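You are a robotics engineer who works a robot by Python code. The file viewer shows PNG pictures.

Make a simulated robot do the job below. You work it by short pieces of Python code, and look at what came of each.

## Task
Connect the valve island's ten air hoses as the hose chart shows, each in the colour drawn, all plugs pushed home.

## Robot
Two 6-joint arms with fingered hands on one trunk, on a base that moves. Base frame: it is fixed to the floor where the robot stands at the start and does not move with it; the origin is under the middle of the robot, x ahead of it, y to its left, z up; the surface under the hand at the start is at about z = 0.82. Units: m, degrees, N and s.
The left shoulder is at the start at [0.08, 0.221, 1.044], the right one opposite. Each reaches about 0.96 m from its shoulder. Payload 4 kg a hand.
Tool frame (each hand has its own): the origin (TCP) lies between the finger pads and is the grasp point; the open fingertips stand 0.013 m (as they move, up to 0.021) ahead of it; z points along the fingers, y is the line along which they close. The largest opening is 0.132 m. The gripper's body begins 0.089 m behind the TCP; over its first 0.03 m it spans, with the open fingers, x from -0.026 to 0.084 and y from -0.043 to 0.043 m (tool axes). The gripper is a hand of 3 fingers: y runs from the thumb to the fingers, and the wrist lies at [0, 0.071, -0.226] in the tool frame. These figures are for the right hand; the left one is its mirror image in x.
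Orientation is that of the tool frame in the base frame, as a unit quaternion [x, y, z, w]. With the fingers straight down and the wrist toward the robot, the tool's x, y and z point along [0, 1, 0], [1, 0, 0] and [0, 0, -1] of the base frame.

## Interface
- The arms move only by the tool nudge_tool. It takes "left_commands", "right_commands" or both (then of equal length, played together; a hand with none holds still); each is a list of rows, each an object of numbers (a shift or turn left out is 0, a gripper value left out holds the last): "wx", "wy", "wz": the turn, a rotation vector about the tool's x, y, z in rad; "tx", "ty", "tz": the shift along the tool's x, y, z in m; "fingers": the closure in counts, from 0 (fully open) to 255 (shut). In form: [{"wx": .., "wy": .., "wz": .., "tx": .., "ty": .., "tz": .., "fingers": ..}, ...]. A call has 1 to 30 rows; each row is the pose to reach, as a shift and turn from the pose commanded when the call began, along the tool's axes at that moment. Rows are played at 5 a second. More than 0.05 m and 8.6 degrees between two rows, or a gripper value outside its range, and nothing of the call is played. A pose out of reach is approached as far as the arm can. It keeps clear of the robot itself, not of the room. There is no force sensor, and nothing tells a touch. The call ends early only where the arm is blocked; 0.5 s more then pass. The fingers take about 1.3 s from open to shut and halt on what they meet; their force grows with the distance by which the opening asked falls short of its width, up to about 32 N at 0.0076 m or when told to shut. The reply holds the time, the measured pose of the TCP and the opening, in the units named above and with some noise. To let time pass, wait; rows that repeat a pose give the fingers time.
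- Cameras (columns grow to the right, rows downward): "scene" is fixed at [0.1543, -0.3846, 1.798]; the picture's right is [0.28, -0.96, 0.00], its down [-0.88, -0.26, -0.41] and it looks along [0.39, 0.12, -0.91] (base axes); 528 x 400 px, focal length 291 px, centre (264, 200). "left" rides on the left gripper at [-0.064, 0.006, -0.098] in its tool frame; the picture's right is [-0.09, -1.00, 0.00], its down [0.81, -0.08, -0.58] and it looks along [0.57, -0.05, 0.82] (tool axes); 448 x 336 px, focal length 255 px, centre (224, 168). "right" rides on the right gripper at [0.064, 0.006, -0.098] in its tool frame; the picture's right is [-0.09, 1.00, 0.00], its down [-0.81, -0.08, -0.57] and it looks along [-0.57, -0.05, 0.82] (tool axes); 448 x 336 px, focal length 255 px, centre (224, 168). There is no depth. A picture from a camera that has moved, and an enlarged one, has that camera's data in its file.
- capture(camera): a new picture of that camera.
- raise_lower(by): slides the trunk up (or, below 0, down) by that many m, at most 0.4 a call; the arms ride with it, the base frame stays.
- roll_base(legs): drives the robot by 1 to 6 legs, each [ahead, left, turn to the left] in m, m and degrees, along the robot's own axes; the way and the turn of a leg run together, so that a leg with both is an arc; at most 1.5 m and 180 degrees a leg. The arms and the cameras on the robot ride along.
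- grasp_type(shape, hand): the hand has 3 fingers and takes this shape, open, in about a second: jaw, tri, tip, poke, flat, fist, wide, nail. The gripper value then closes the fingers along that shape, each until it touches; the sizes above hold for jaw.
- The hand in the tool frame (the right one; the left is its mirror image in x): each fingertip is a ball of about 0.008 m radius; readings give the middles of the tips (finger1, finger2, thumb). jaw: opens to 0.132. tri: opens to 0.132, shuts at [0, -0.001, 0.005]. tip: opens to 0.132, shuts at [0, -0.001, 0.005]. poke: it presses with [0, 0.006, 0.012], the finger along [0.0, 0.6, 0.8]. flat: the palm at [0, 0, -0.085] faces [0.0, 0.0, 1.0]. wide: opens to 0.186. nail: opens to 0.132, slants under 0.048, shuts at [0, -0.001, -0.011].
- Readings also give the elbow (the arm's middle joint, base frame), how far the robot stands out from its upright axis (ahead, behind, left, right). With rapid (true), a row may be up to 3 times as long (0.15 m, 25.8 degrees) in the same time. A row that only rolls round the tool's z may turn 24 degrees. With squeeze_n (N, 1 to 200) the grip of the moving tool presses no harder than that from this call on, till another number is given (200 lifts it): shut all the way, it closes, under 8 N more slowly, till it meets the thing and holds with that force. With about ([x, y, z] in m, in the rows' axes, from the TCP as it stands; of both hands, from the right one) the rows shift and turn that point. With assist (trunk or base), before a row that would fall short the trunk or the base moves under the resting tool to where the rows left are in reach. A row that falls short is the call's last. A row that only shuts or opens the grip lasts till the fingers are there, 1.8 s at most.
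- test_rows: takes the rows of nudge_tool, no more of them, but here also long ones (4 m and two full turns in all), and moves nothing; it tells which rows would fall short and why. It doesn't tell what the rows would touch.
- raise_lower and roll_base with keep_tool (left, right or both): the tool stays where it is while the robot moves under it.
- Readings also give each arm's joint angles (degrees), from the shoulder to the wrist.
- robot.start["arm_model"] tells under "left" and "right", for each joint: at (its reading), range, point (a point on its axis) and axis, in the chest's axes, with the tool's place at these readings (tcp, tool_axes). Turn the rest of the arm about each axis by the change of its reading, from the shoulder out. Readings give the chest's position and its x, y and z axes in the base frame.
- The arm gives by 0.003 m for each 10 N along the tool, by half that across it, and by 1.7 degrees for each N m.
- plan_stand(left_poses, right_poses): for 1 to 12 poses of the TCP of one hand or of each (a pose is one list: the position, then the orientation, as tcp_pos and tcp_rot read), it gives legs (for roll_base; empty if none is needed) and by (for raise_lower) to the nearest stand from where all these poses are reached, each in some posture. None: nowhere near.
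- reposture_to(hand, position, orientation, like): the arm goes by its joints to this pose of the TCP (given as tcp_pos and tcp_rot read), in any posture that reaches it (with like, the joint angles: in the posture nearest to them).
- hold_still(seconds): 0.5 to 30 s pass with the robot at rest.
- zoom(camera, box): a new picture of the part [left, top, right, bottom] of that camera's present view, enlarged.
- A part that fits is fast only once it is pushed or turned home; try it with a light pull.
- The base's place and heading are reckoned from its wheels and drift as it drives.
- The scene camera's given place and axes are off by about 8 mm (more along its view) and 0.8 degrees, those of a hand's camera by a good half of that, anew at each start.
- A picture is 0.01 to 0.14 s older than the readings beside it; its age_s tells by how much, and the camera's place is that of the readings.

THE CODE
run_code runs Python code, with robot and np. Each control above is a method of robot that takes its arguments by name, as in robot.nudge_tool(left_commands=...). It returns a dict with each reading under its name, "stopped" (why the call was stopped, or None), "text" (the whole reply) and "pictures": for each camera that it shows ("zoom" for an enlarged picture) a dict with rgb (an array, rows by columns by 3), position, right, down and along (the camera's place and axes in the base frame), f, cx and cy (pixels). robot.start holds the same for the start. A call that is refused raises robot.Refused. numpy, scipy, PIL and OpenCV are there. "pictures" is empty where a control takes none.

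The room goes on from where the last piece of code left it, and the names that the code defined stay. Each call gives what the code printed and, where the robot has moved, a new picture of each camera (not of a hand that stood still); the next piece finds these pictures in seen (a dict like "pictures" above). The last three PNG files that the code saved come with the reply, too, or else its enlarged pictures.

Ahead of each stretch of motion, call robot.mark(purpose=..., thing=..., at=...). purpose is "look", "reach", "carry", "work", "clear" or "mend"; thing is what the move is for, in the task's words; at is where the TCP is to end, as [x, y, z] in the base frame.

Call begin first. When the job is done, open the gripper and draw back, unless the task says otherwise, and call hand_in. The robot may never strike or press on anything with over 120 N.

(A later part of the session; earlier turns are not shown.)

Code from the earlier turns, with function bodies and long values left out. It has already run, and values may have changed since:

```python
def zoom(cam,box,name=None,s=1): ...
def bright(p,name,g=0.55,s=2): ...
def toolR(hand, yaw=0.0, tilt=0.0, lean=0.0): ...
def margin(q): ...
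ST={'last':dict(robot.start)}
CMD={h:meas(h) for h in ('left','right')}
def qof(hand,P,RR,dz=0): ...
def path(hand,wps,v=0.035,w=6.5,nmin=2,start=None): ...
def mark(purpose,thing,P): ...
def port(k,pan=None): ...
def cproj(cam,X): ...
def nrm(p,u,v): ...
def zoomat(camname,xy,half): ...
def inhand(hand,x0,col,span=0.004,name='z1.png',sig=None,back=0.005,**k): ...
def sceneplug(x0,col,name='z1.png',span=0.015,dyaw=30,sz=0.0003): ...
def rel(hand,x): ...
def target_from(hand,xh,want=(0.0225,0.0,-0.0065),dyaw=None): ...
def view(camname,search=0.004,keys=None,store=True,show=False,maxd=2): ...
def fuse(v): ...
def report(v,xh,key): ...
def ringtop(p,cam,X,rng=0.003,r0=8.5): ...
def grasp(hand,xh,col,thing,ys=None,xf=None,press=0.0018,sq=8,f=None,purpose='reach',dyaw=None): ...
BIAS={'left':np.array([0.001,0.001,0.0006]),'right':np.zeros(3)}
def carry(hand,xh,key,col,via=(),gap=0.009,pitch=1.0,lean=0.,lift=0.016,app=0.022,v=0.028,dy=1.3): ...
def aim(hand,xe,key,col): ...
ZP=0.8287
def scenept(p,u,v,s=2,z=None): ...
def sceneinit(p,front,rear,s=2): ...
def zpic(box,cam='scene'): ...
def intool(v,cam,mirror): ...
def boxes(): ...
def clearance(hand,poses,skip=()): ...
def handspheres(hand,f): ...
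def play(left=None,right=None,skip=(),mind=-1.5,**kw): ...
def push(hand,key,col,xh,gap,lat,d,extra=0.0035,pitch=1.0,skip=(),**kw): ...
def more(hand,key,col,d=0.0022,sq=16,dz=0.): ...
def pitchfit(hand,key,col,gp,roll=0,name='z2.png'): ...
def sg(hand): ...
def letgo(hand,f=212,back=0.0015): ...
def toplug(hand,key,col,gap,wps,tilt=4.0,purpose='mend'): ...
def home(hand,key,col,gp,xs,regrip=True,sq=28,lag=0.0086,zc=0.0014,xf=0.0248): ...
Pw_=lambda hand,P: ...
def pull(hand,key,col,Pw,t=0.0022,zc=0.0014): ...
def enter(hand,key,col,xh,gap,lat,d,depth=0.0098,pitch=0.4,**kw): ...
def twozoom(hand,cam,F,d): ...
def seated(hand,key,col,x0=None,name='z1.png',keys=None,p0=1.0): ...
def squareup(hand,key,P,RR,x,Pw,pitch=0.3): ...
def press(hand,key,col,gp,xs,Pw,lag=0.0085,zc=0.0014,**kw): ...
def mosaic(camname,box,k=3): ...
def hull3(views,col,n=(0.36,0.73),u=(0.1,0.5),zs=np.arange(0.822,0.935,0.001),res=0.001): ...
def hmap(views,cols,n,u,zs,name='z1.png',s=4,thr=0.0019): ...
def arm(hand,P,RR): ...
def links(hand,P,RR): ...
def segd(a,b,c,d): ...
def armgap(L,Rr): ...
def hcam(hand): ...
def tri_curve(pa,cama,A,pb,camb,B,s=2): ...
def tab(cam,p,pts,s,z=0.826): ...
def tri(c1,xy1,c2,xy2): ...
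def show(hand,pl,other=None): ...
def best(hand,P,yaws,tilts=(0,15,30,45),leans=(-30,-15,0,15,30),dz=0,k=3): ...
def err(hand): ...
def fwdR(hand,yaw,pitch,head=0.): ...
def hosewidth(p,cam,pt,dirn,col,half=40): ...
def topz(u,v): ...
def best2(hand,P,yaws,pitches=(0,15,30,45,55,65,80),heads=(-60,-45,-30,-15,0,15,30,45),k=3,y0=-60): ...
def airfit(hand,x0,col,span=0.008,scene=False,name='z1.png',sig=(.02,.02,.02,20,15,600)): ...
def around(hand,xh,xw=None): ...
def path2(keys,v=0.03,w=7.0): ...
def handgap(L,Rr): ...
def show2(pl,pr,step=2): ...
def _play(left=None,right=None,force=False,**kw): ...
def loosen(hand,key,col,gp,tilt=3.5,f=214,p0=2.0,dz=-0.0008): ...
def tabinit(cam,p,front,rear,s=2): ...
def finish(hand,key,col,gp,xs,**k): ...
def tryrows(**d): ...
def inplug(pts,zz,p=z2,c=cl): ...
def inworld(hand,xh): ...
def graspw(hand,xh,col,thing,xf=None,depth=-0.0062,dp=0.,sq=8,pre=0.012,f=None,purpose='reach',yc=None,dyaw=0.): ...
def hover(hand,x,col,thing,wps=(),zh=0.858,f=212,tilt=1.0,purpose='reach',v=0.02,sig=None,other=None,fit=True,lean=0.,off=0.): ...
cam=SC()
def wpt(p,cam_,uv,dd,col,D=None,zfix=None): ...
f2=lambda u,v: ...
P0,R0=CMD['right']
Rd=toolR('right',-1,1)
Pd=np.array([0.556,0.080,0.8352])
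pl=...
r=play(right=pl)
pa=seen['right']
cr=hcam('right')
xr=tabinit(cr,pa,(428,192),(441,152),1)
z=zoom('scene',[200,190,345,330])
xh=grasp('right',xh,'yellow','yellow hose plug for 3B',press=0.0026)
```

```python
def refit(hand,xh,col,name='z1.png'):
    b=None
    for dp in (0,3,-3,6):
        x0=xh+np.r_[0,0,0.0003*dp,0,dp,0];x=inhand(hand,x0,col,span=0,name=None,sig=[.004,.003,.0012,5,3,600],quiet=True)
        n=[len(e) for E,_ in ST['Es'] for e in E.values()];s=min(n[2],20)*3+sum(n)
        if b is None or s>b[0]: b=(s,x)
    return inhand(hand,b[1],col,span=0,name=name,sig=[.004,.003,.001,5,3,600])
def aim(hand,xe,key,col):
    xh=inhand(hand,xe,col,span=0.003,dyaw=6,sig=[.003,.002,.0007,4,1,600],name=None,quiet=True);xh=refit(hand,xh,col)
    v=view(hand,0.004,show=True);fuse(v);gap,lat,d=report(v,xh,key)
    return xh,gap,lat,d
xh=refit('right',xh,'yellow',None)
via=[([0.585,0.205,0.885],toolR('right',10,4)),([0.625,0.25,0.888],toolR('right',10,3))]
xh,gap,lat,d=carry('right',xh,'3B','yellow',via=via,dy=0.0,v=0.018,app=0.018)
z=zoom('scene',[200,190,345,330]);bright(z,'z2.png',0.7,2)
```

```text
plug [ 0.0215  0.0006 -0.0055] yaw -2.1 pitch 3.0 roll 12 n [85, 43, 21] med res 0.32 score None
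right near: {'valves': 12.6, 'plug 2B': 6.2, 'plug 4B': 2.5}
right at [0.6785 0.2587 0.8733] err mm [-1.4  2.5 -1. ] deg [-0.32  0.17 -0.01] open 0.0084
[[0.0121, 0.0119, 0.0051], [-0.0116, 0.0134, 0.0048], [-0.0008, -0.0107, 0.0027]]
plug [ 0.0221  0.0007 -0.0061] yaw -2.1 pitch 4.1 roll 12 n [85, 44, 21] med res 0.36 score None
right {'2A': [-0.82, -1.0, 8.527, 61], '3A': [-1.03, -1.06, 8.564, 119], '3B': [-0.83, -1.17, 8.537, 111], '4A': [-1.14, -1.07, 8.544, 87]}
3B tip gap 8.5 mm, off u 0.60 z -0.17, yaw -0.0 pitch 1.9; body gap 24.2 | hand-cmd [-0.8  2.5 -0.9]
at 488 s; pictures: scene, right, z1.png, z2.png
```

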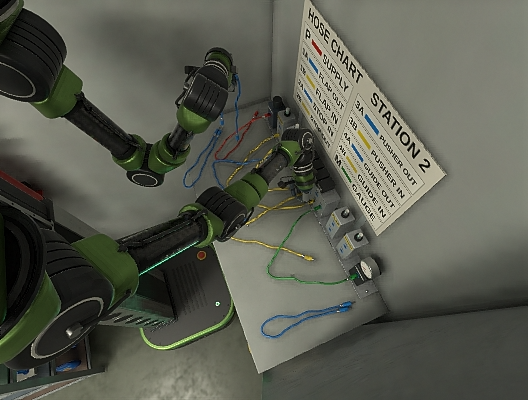

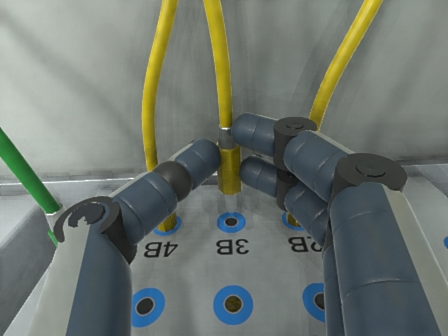

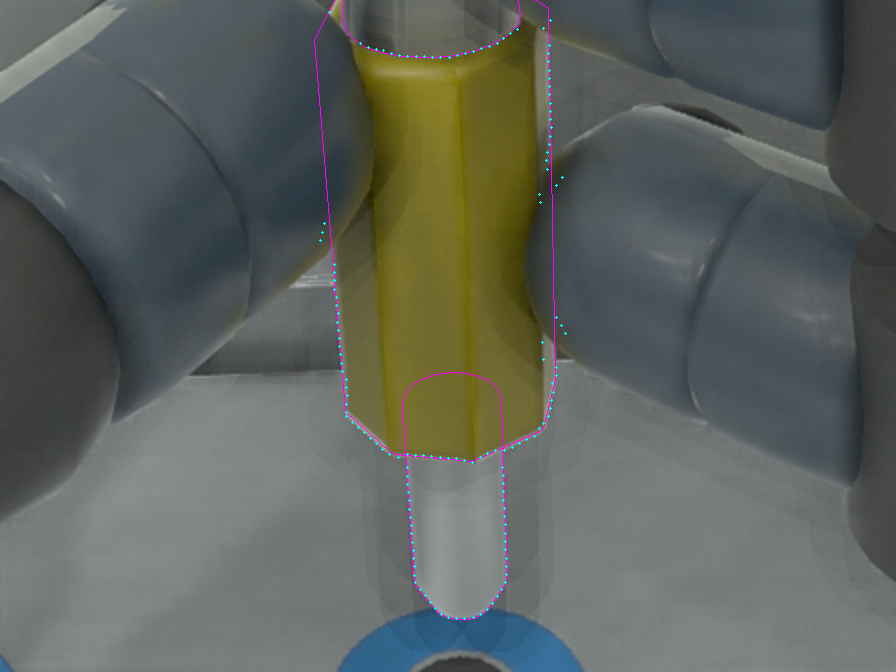

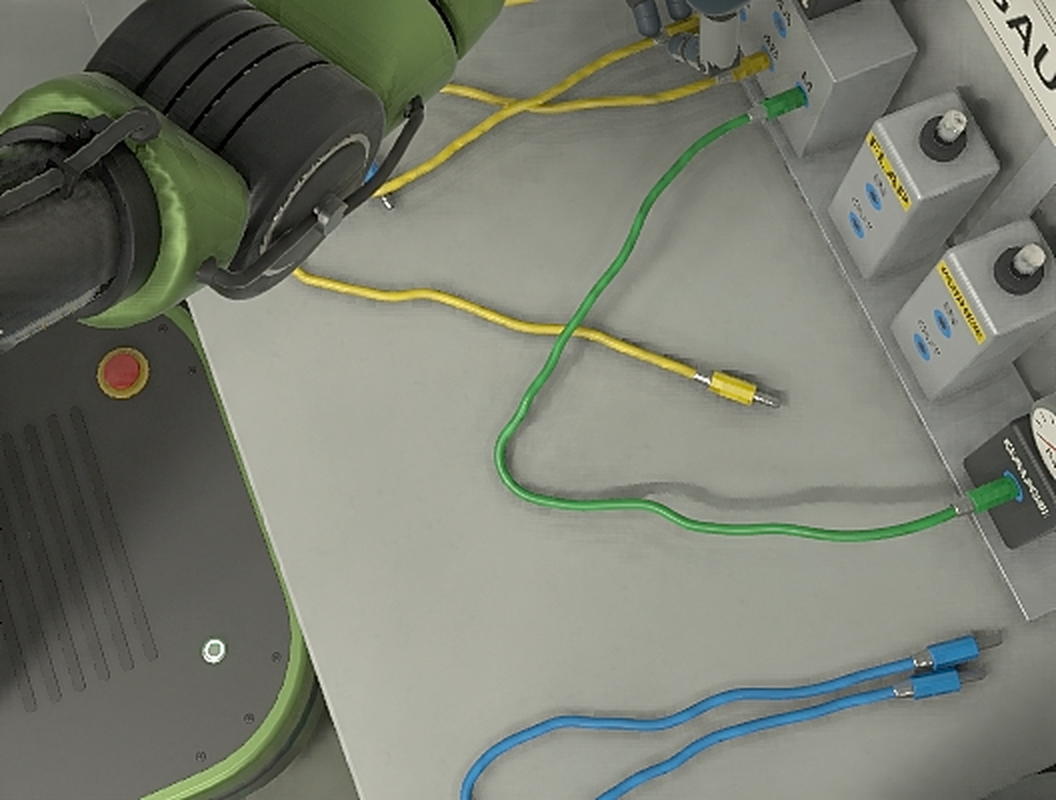

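```python
gp,xs,Pw=enter('right','3B','yellow',xh,gap,lat,d,pitch=1.2)
if gp<0.0092: gp,xs,Pw=loosen('right','3B','yellow',gp,tilt=3.5,dz=-0.003,f=220)
```

```text
right near: {'island': 0.7, 'valves': 3.4, 'plug 2B': 6.5, 'plug 4B': 2.4}
right at [0.6968 0.2578 0.8729] err mm [-1.4  2.5 -2.1] deg [-0.17  0.17 -0.03] open 0.0084
[[0.0121, 0.0119, 0.0051], [-0.0116, 0.0134, 0.0048], [-0.0009, -0.0093, 0.0032]]
3B body gap 7.4 mm off [ 0.4 -0.5] yaw -1.2 pitch 5.0 nfer 22 ring (8.509, 68) | in hand [21.9  0.3 -5.6] [-3.2  8. ] hand-socket [-28.9  -0.4   6.2] hand-cmd [-2.   3.2 -1.7]
right near: {'island': 0.7, 'valves': 3.4, 'plug 2B': 1.5, 'plug 4B': -0.6}
right at [0.6924 0.2593 0.8679] err mm [-1.   1.8 -2. ] deg [0.08 0.01 0.07] open 0.017
3B body gap 7.1 mm off [ 0.3 -0.5] yaw -0.5 pitch 4.7 nfer 27 ring (8.5, 68) | in hand [24.9 -1.8 -4.4] [-3.   1.2] hand-socket [-32.3   1.2   2.4] hand-cmd [-0.6  2.5 -0.5]
at 492 s; pictures: scene, right, z1.png
```

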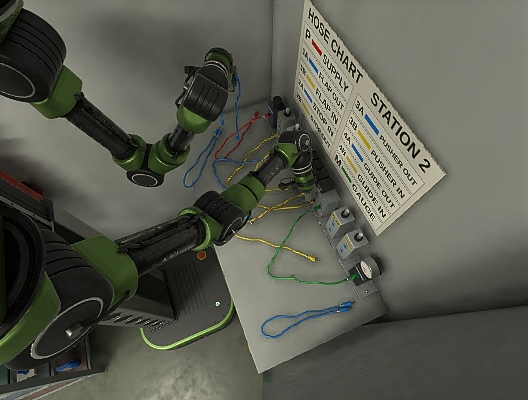

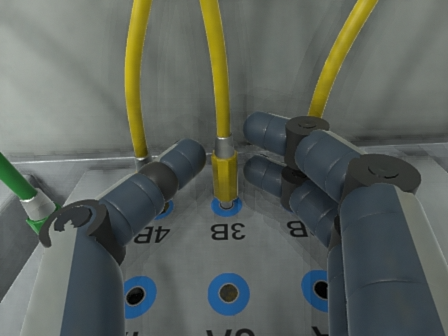

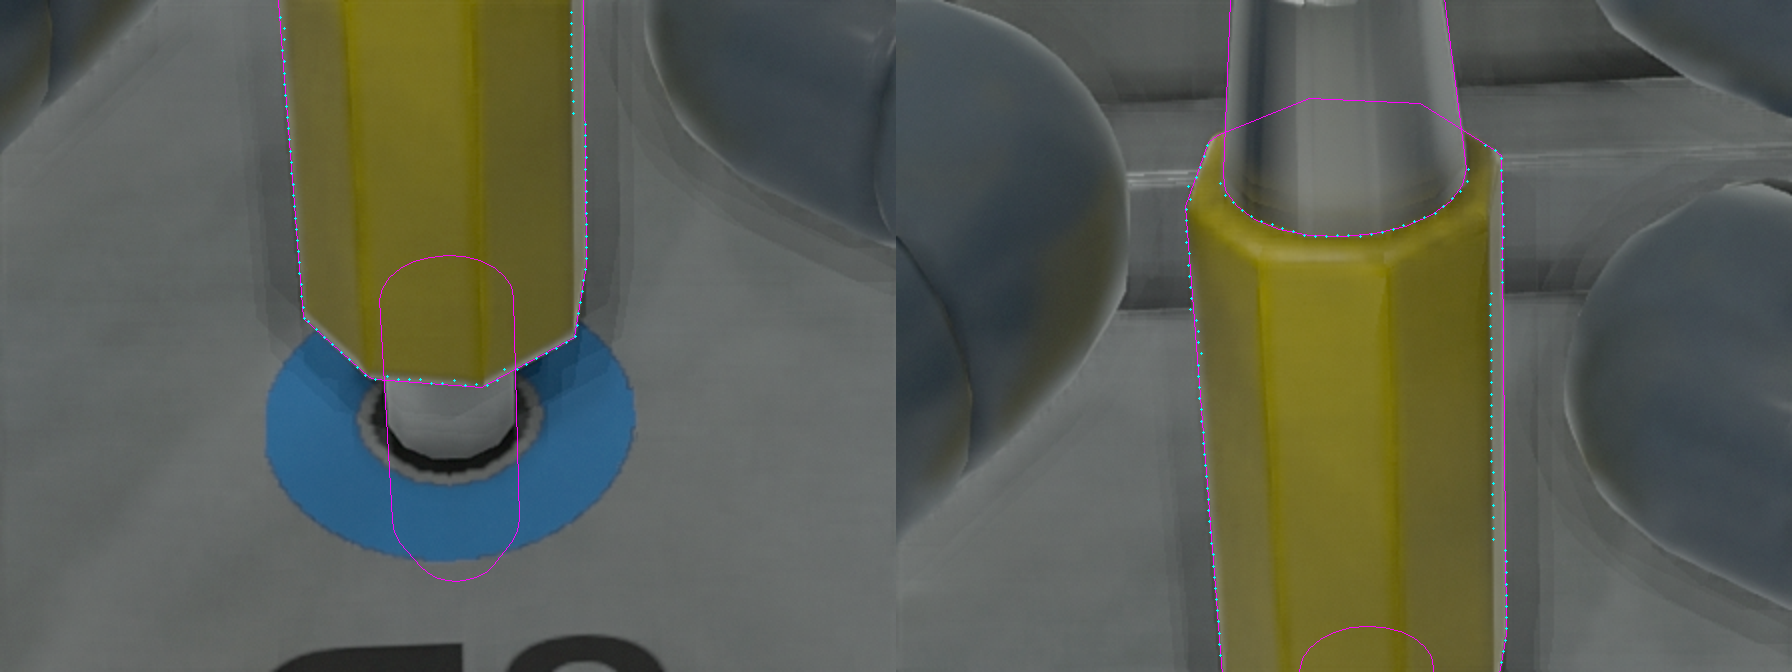

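```python
gp,xs,Pw=finish('right','3B','yellow',gp,xs,sq=26)
```

```text
at home: {'island': 3.8, 'valves': 8.0, 'plug 2B': 1.8, 'plug 4B': 3.5}
right near: {'island': -4.5, 'valves': 2.2, 'plug 2B': 0.9, 'plug 4B': -0.7}
right at [0.7004 0.2587 0.868 ] err mm [-9.5  1.3 -5.1] deg [-0.33  0.83  0.16] open 0.0058
[[0.0123, 0.0098, 0.0049], [-0.0126, 0.0116, 0.0052], [0.0, -0.0129, 0.0046]]
3B body gap -0.5 mm off [0.1 0.1] yaw -0.5 pitch 2.5 nfer 23 ring (8.508, 68) | in hand [24.2 -1.4 -3.9] [-3.2 -0.1] hand-socket [-23.8   0.7   2.9] hand-cmd [-8.5  2.1 -3.2]
right near: {'island': -3.2, 'valves': 3.4, 'plug 2B': 4.1, 'plug 4B': 2.0}
right at [0.6999 0.2588 0.8691] err mm [ 1.   1.2 -2.6] deg [-0.02  0.22  0.17] open 0.0058
3B body gap -0.6 mm off [0.2 0. ] yaw -0.9 pitch 1.4 nfer 24 ring (8.515, 68) | in hand [25.4 -1.6 -5. ] [-3.6 -1.9] hand-socket [-25.1   1.    3.6] hand-cmd [ 1.1  2.3 -1. ]
DONE 3B
at 497 s; pictures: scene, right, z1.png, z2.png
```

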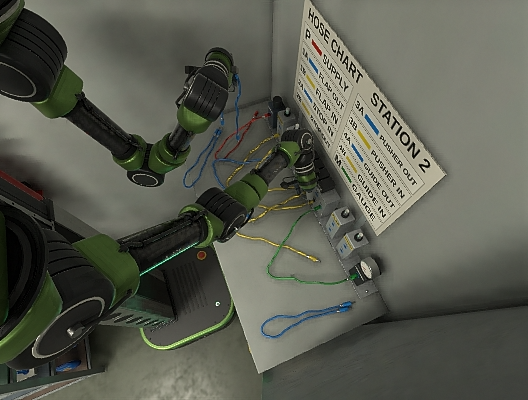

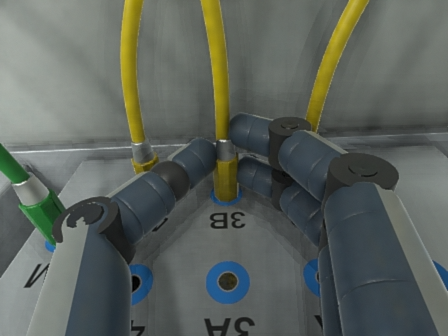

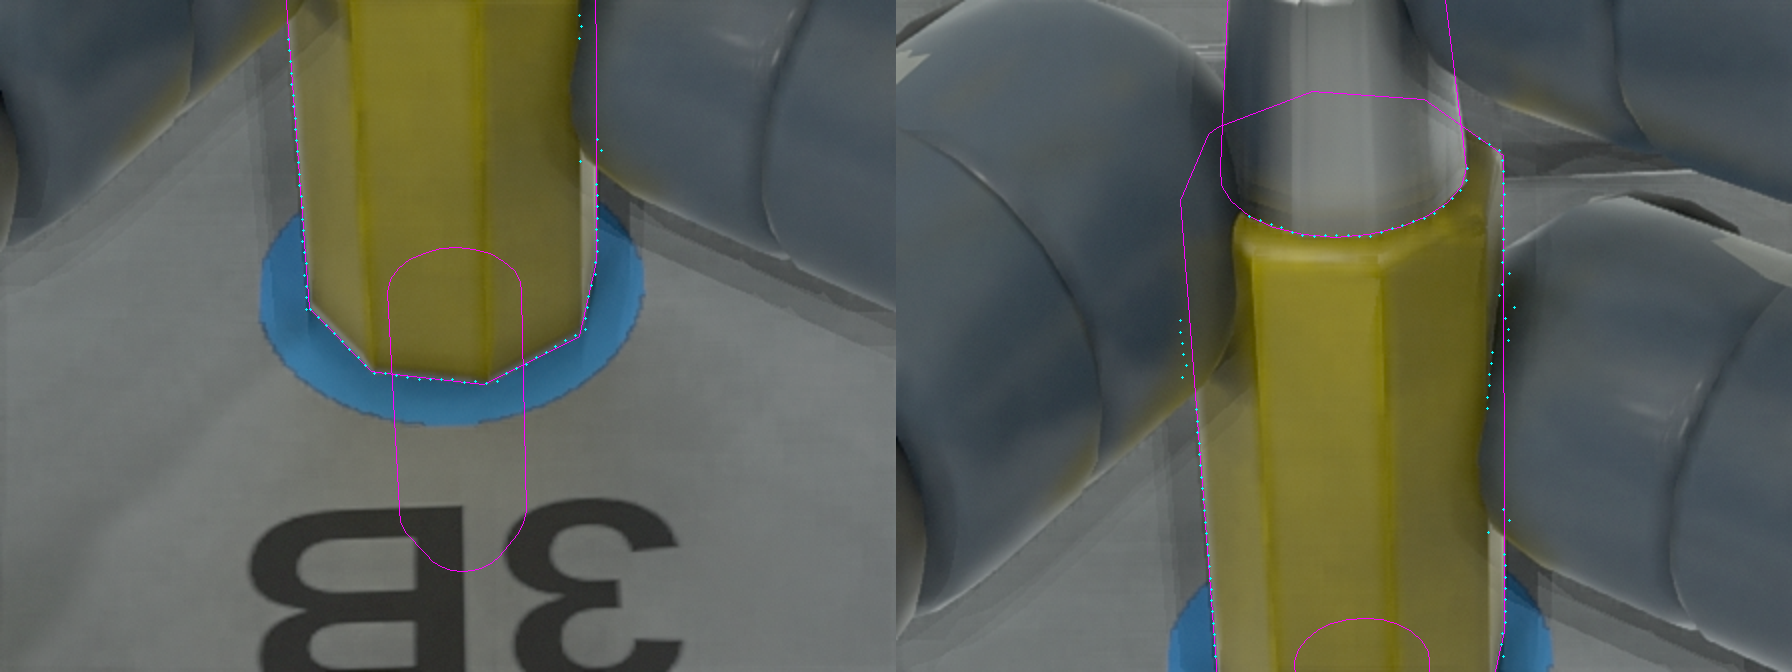

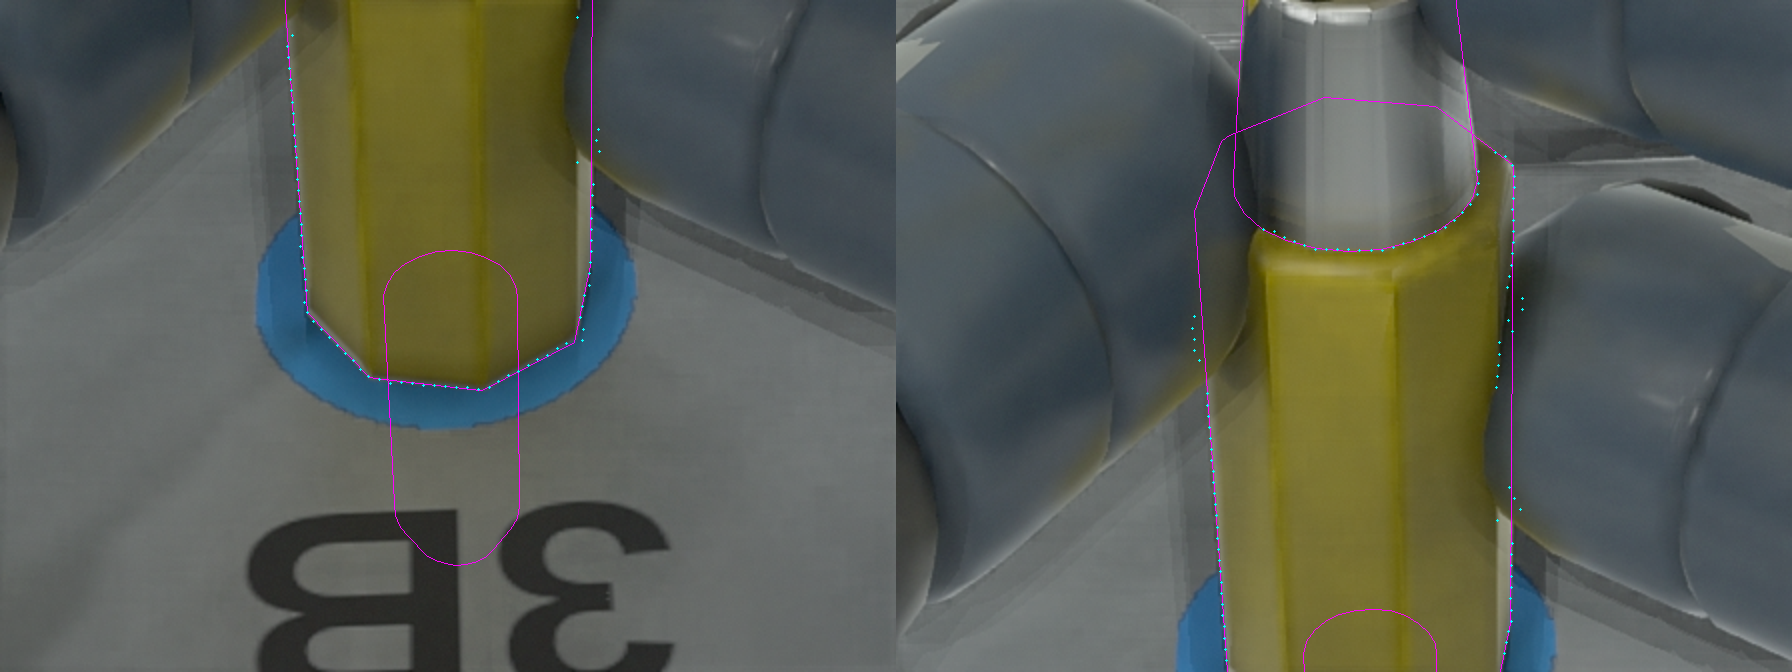

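```python
z=zoom('scene',[300,280,380,340]);
xl=sceneinit(z,(675,290),(590,305)) if False else None
bright(z,'z2.png',0.7,2)
x1=sceneplug(np.array([0.68,-0.128,ZP,-3,0,0]),'blue',span=0.008,dyaw=10)
wps=letgo('right',f=221)
hov=np.array([0.650,-0.131,0.862])-BIAS['right'];Rh=toolR('right',-4,1)
pl=path('right',wps+[([0.665,0.245,0.925],toolR('right',2,5),221,0.02),([0.63,0.05,0.945],toolR('right',-2,5),221,0.035),([0.635,-0.118,0.925],toolR('right',-4,3),225,0.03),(hov,Rh,228,0.018)])
mark('reach','blue hose plug for 3A',hov);r=play(right=pl)
pa=robot.capture(camera='right')['pictures']['right'];bright(pa,'z2.png',0.7,2);cr=hcam('right')
z=zoom('scene',[190,150,345,300]);bright(z,'z3.png',0.7,2)
```

```text
plug [ 0.6782 -0.1313  0.8287] yaw -9.6 pitch 0.0 roll -3 n [57, 30, 10] med res 0.38 score 0.82
right near: {'island': 5.0, 'valves': 9.3, 'plug 2B': 2.6, 'plug 4B': 0.5, 'plug 3B': 0.7}
right at [0.6995 0.2593 0.8702] err mm [-1.   1.8 -1.5] deg [0.08 0.01 0.07] open 0.0192
right near: {'island': 5.3, 'valves': 11.9, 'plug 2B': 5.0, 'plug 4B': 3.1, 'plug 3B': 0.7}
right at [ 0.6503 -0.1323  0.8626] err mm [-0.5  0.5 -0.4] deg [-0.05 -0.18  0.23] open 0.016
at 504 s; pictures: scene, right, z1.png, z2.png, z3.png
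```

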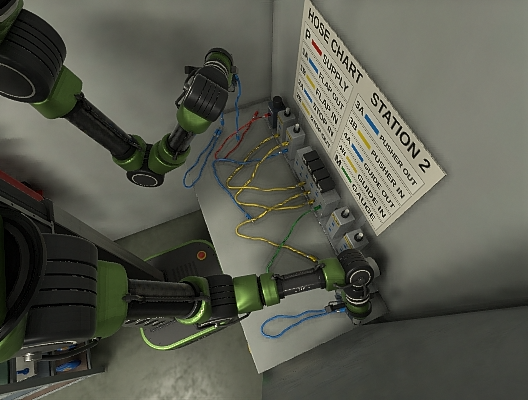

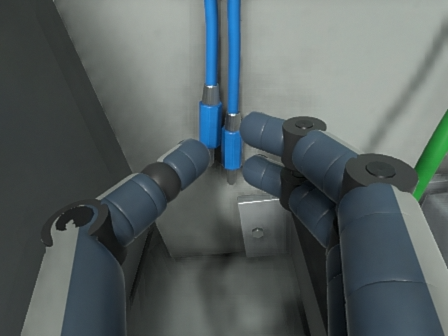

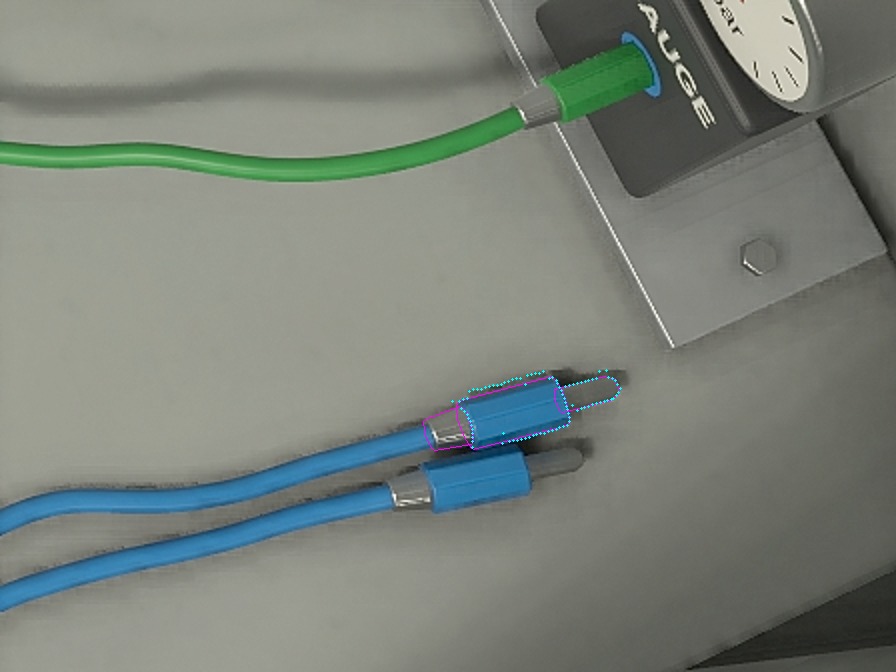

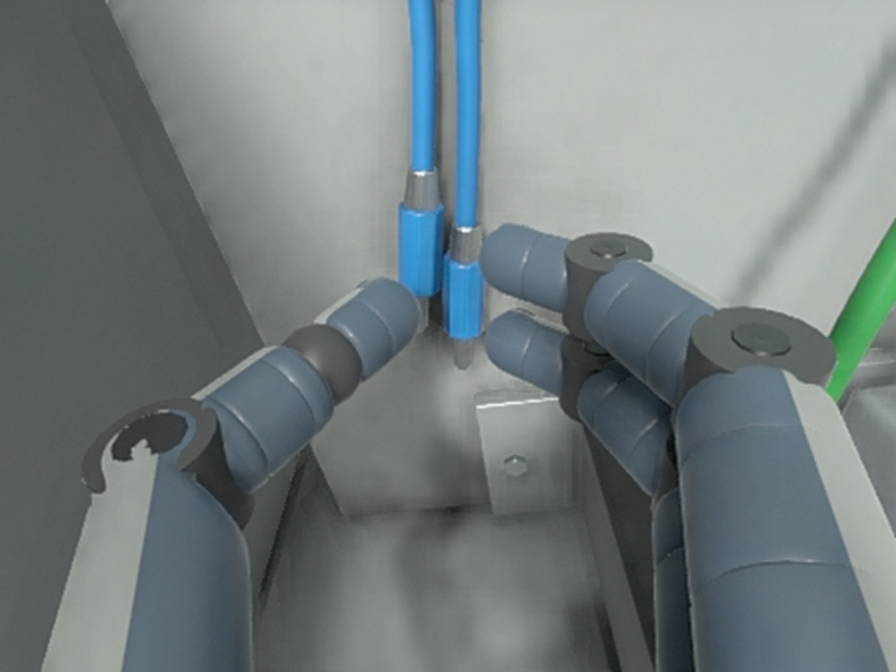

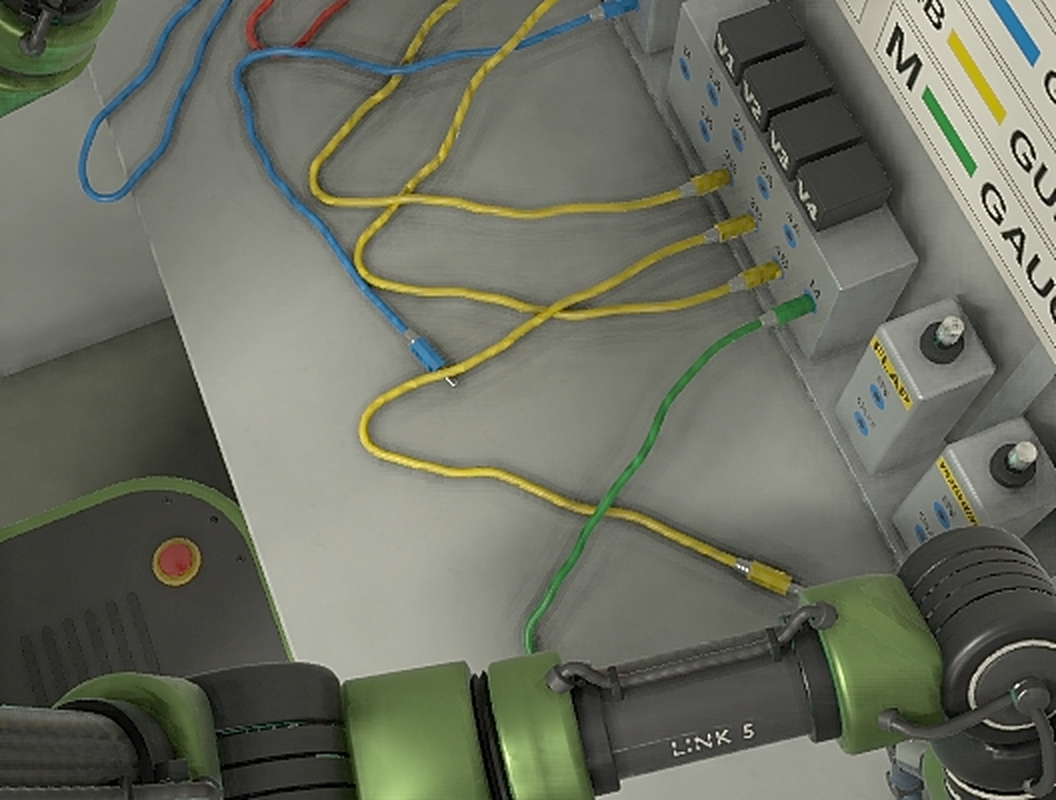

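```python
xhl=inhand('right',rel('right',x1),'blue',span=0.004,dyaw=8,sig=[.02,.02,.002,20,.5,600],back=0.008)
xr=tabinit(cr,pa,(420,288),(422,205));xhr=inhand('right',rel('right',xr),'blue',span=0.003,dyaw=8,sig=[.02,.02,.002,20,.5,600],back=0.008,name='z2.png')
print(inworld('right',xhl),inworld('right',xhr),ST['last']['right_fingertips'])
```

```text
plug [ 0.0268  0.0019 -0.0348] yaw -5.3 pitch -1.2 roll 19 n [96, 45, 17] med res 0.24 score 0.78
plug [ 0.0103 -0.0102 -0.0348] yaw -8.5 pitch -1.1 roll -16 n [116, 25, 21] med res 0.32 score 0.84
[ 0.6778 -0.1323  0.8283 -9.0983 -0.0271 18.6847] [  0.6605  -0.1433   0.8281 -12.3039   0.0575 -15.7013] [[0.0118, 0.015, 0.0052], [-0.0116, 0.0148, 0.0042], [0.0002, -0.016, 0.004]]
at 504 s; pictures: z1.png, z2.png
```

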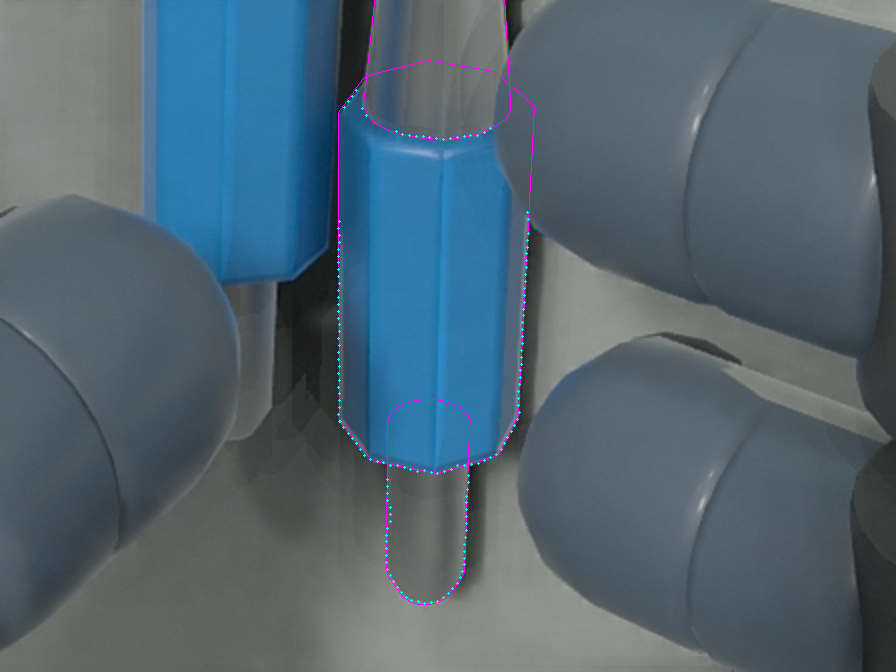

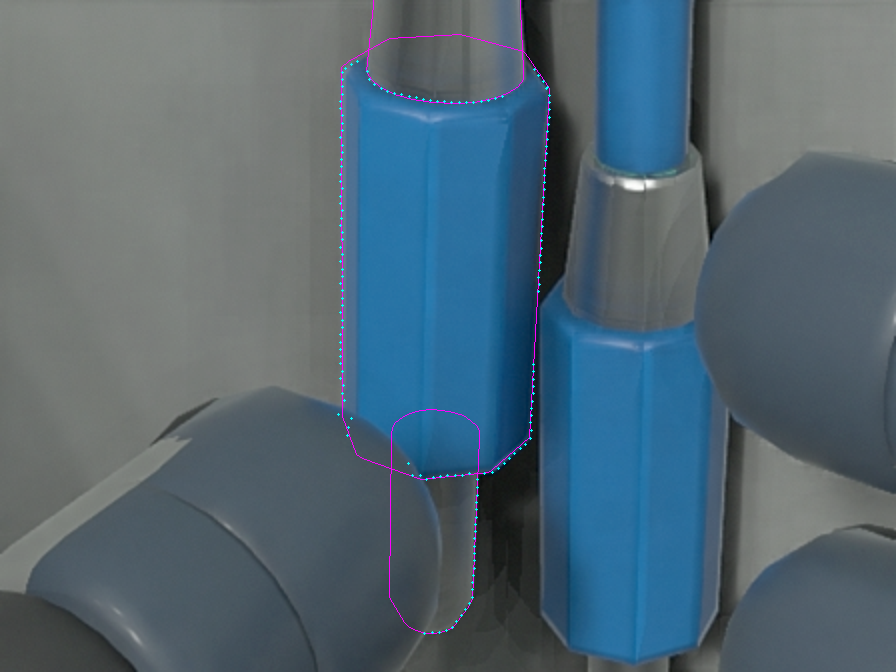

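```python
def at(hand,xh,back,left,h):
    """commanded pose with the TCP 'back' behind the plug's front face, 'left' of its axis, h above it"""
    return target_from(hand,xh,(back,-left,-h))
K=[(0.036,0.0125,0.026,228,0.012),(0.036,0.0123,0.0152,228,0.005),(0.036,0.008,0.0138,228,0.004),(0.035,0.0035,0.0095,220,0.004),(0.033,-0.003,0.0066,212,0.004),(0.024,-0.002,0.0066,212,0.005)]
wps=[(*at('right',xhl,b,l,h),f,v) for b,l,h,f,v in K]
mark('reach','blue hose plug for 3A',wps[-1][0])
r=play(right=path('right',wps));print(r['right_fingertips'])
xh=inhand('right',[0.024,0.002,-0.0066,0,-1,xhl[5]],'blue',span=0.005,dyaw=10,sig=[.01,.01,.001,10,1,600])
```

```text
right near: {'plug GAUGE': 2.6}
right at [ 0.6525 -0.1313  0.8351] err mm [-1.7 -0.4  0.3] deg [-0.2  -0.01  0.07] open 0.0232
[[0.0123, 0.019, 0.0047], [-0.0124, 0.0194, 0.0048], [-0.0001, -0.0217, 0.0039]]
plug [ 0.025   0.0031 -0.0075] yaw 0.2 pitch -0.5 roll 22 n [127, 39, 27] med res 0.30 score 0.84
at 507 s; pictures: scene, right, z1.png
```

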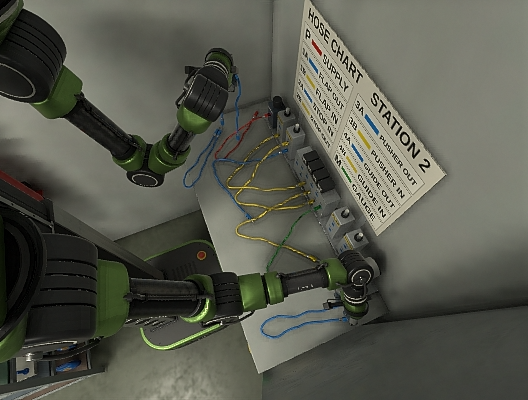

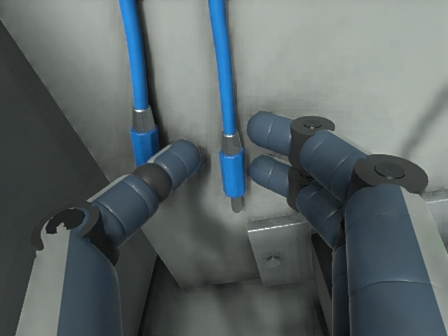

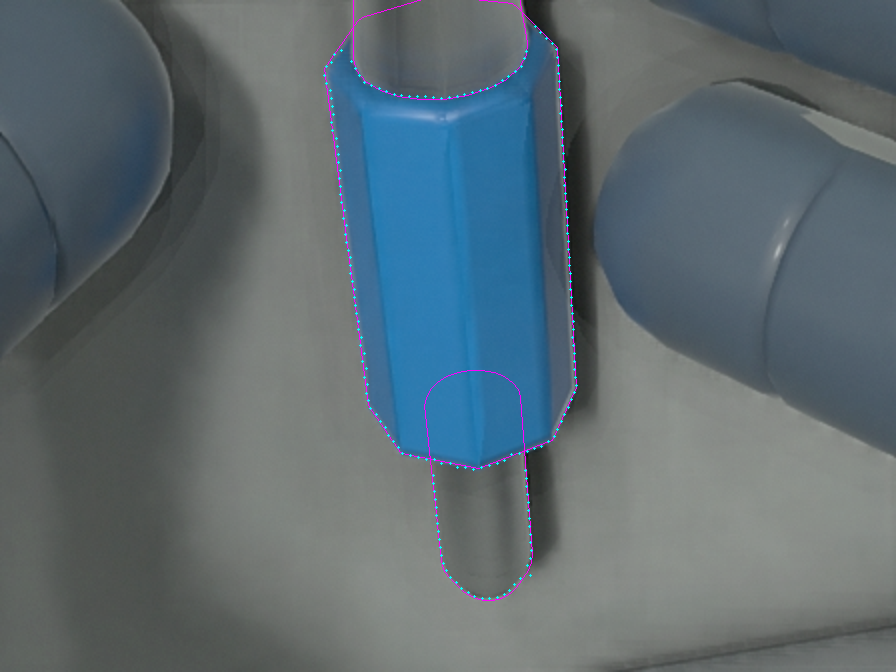

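```python
xh=grasp('right',xh,'blue','blue hose plug for 3A',ys=[(0.0,-0.0003)],press=0.0016);xh=refit('right',xh,'blue')
```

```text
right near: {'plug GAUGE': 3.2}
right at [ 0.6593 -0.1274  0.8347] err mm [0.1 0.9 2.1] deg [-0.3  -0.05 -0.16] open 0.0088
[[0.012, 0.0109, 0.0044], [-0.012, 0.0129, 0.0038], [-0.0007, -0.0135, 0.0034]]
plug [ 0.0187 -0.0011 -0.0071] yaw -0.5 pitch -1.0 roll 15 n [94, 40, 22] med res 0.35 score 0.82
plug [ 0.0189 -0.0011 -0.0074] yaw -0.4 pitch -0.8 roll 15 n [97, 40, 22] med res 0.31 score None
at 509 s; pictures: scene, right, z1.png
```

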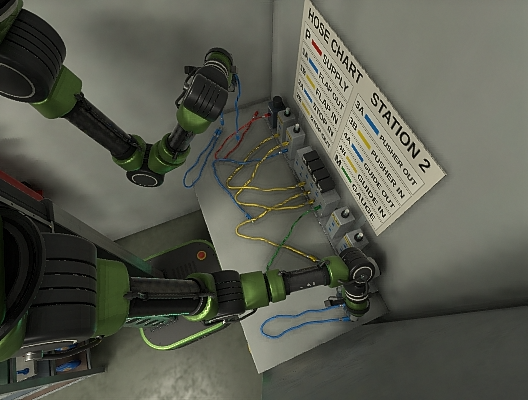

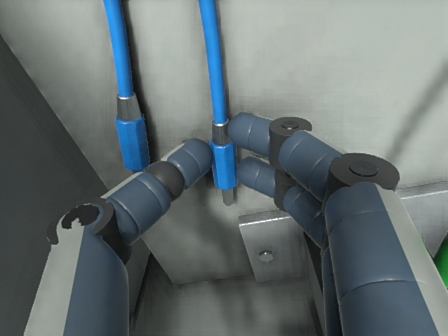

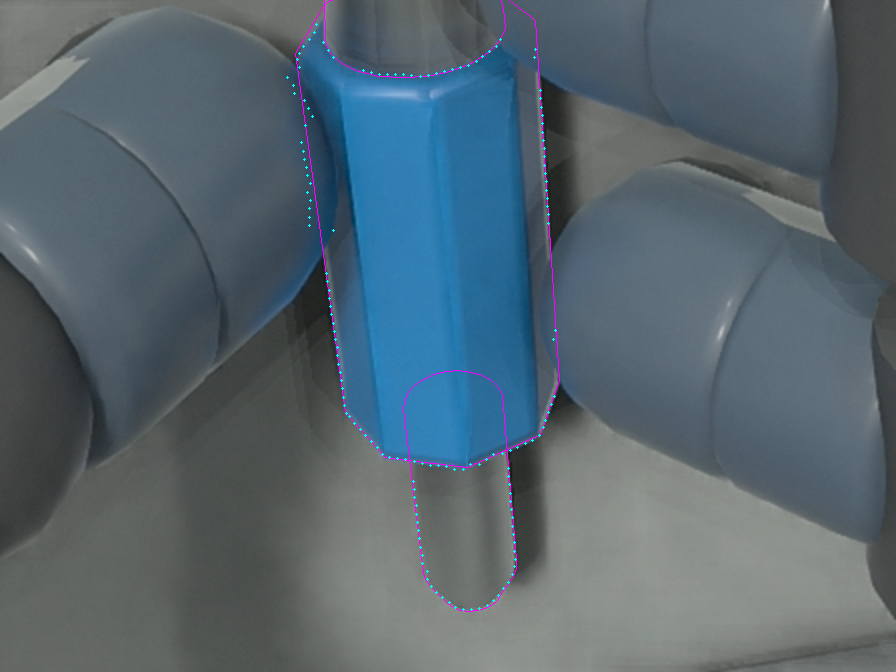

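```python
P0,R0=CMD['right']
pl=path('right',[(P0+[-0.002,0,0.016],R0,255,0.007),([0.642,-0.125,0.895],toolR('right',-6,8),255,0.016),([0.622,-0.075,0.938],toolR('right',4,12),255,0.02),([0.605,0.03,0.945],toolR('right',24,12),255,0.022)])
print(min(margin(qof('right',a[0],a[1])) for a in pl))
mark('carry','blue hose plug to 3A',port('3A')-[0.045,0,0]);r=play(right=pl);print(r['right_fingertips'])
xh=inhand('right',xh,'blue',span=0.003,dyaw=8,sig=[.003,.002,.001,6,3,600])
z=zoom('scene',[200,190,370,350]);bright(z,'z2.png',0.7,2)
```

```text
23.857247412013365
right near: {'plug GAUGE': 5.1}
right at [0.6047 0.0335 0.946 ] err mm [-0.3  3.5  1. ] deg [-0.32  0.13 -0.12] open 0.0002
[[0.0123, 0.0044, 0.0033], [-0.0119, 0.0042, 0.004], [0.0005, -0.0036, 0.0035]]
plug [ 0.0204 -0.0004 -0.0072] yaw 3.7 pitch 0.1 roll -19 n [6, 16, 0] med res 0.88 score 0.0
at 513 s; pictures: scene, right, z1.png, z2.png
```

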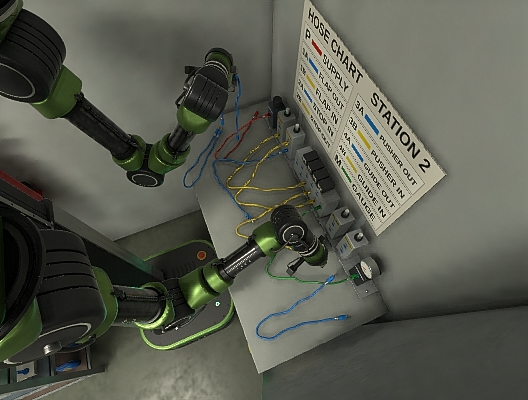

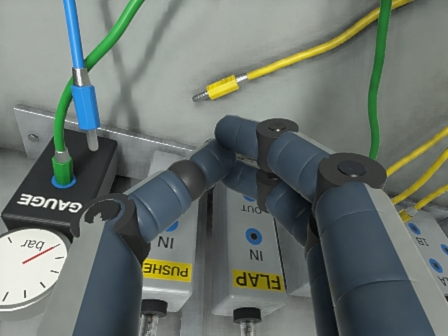

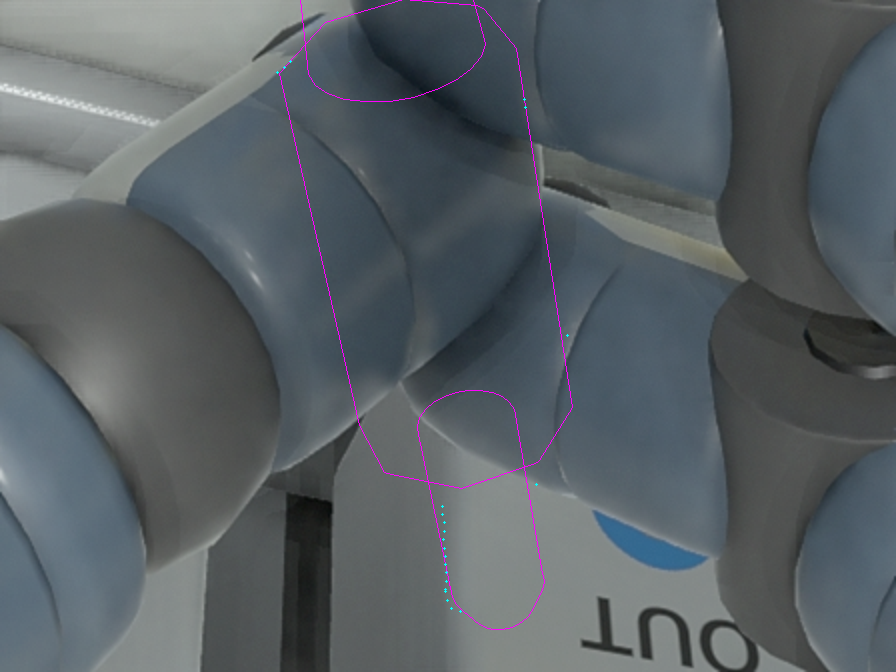

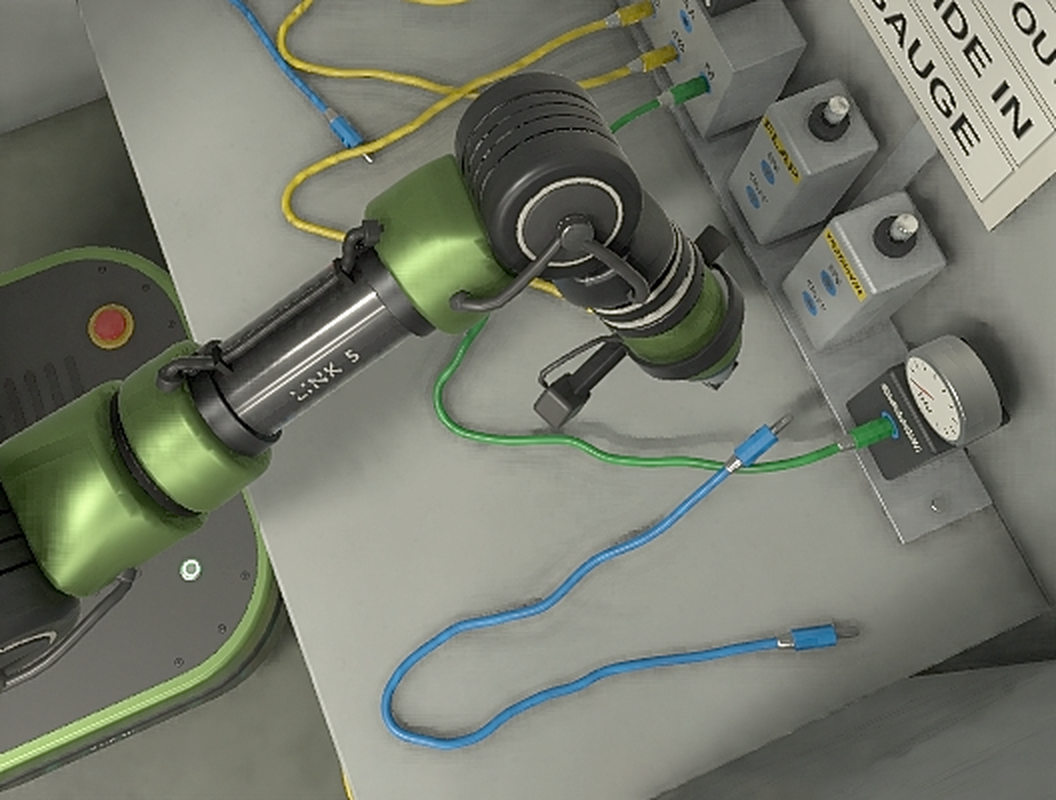

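```python
cr=hcam('right');za=zoom('right',[40,30,170,190]);bright(za,'z2.png',0.7,2)
zs=zoomat('scene',cproj(cam,np.array([0.655,-0.05,0.885])),0.01);bright(zs,'z3.png',0.7,2)
pa=seen['right']
A=tri(cr,nrm(pa,89,126),cam,nrm(z,768/2,433/2));B=tri(cr,nrm(pa,83,88),cam,nrm(z,743/2,457/2));print(A,B)
dd=A[0]-B[0];x0=np.r_[A[0],np.degrees(np.arctan2(dd[1],dd[0])),np.degrees(np.arcsin(dd[2]/np.linalg.norm(dd))),0];print(x0)
xh=airfit('right',rel('right',x0),'blue',span=0.006);xw=inworld('right',xh);print(xw)
```

```text
(array([ 0.6466, -0.0429,  0.9001]), np.float64(0.00029450899826141973)) (array([ 0.6285, -0.0489,  0.8884]), np.float64(0.00115393451187843))
[ 0.6466 -0.0429  0.9001 18.5221 31.4753  0.    ]
plug [ 0.0008 -0.0877 -0.0521] yaw -8.6 pitch 9.3 roll 9 n [144, 61, 19] med res 0.22 score None
[ 0.6508 -0.0423  0.8956 14.8923 20.9076  8.5496]
at 513 s; pictures: z2.png, z3.png, z1.png
```

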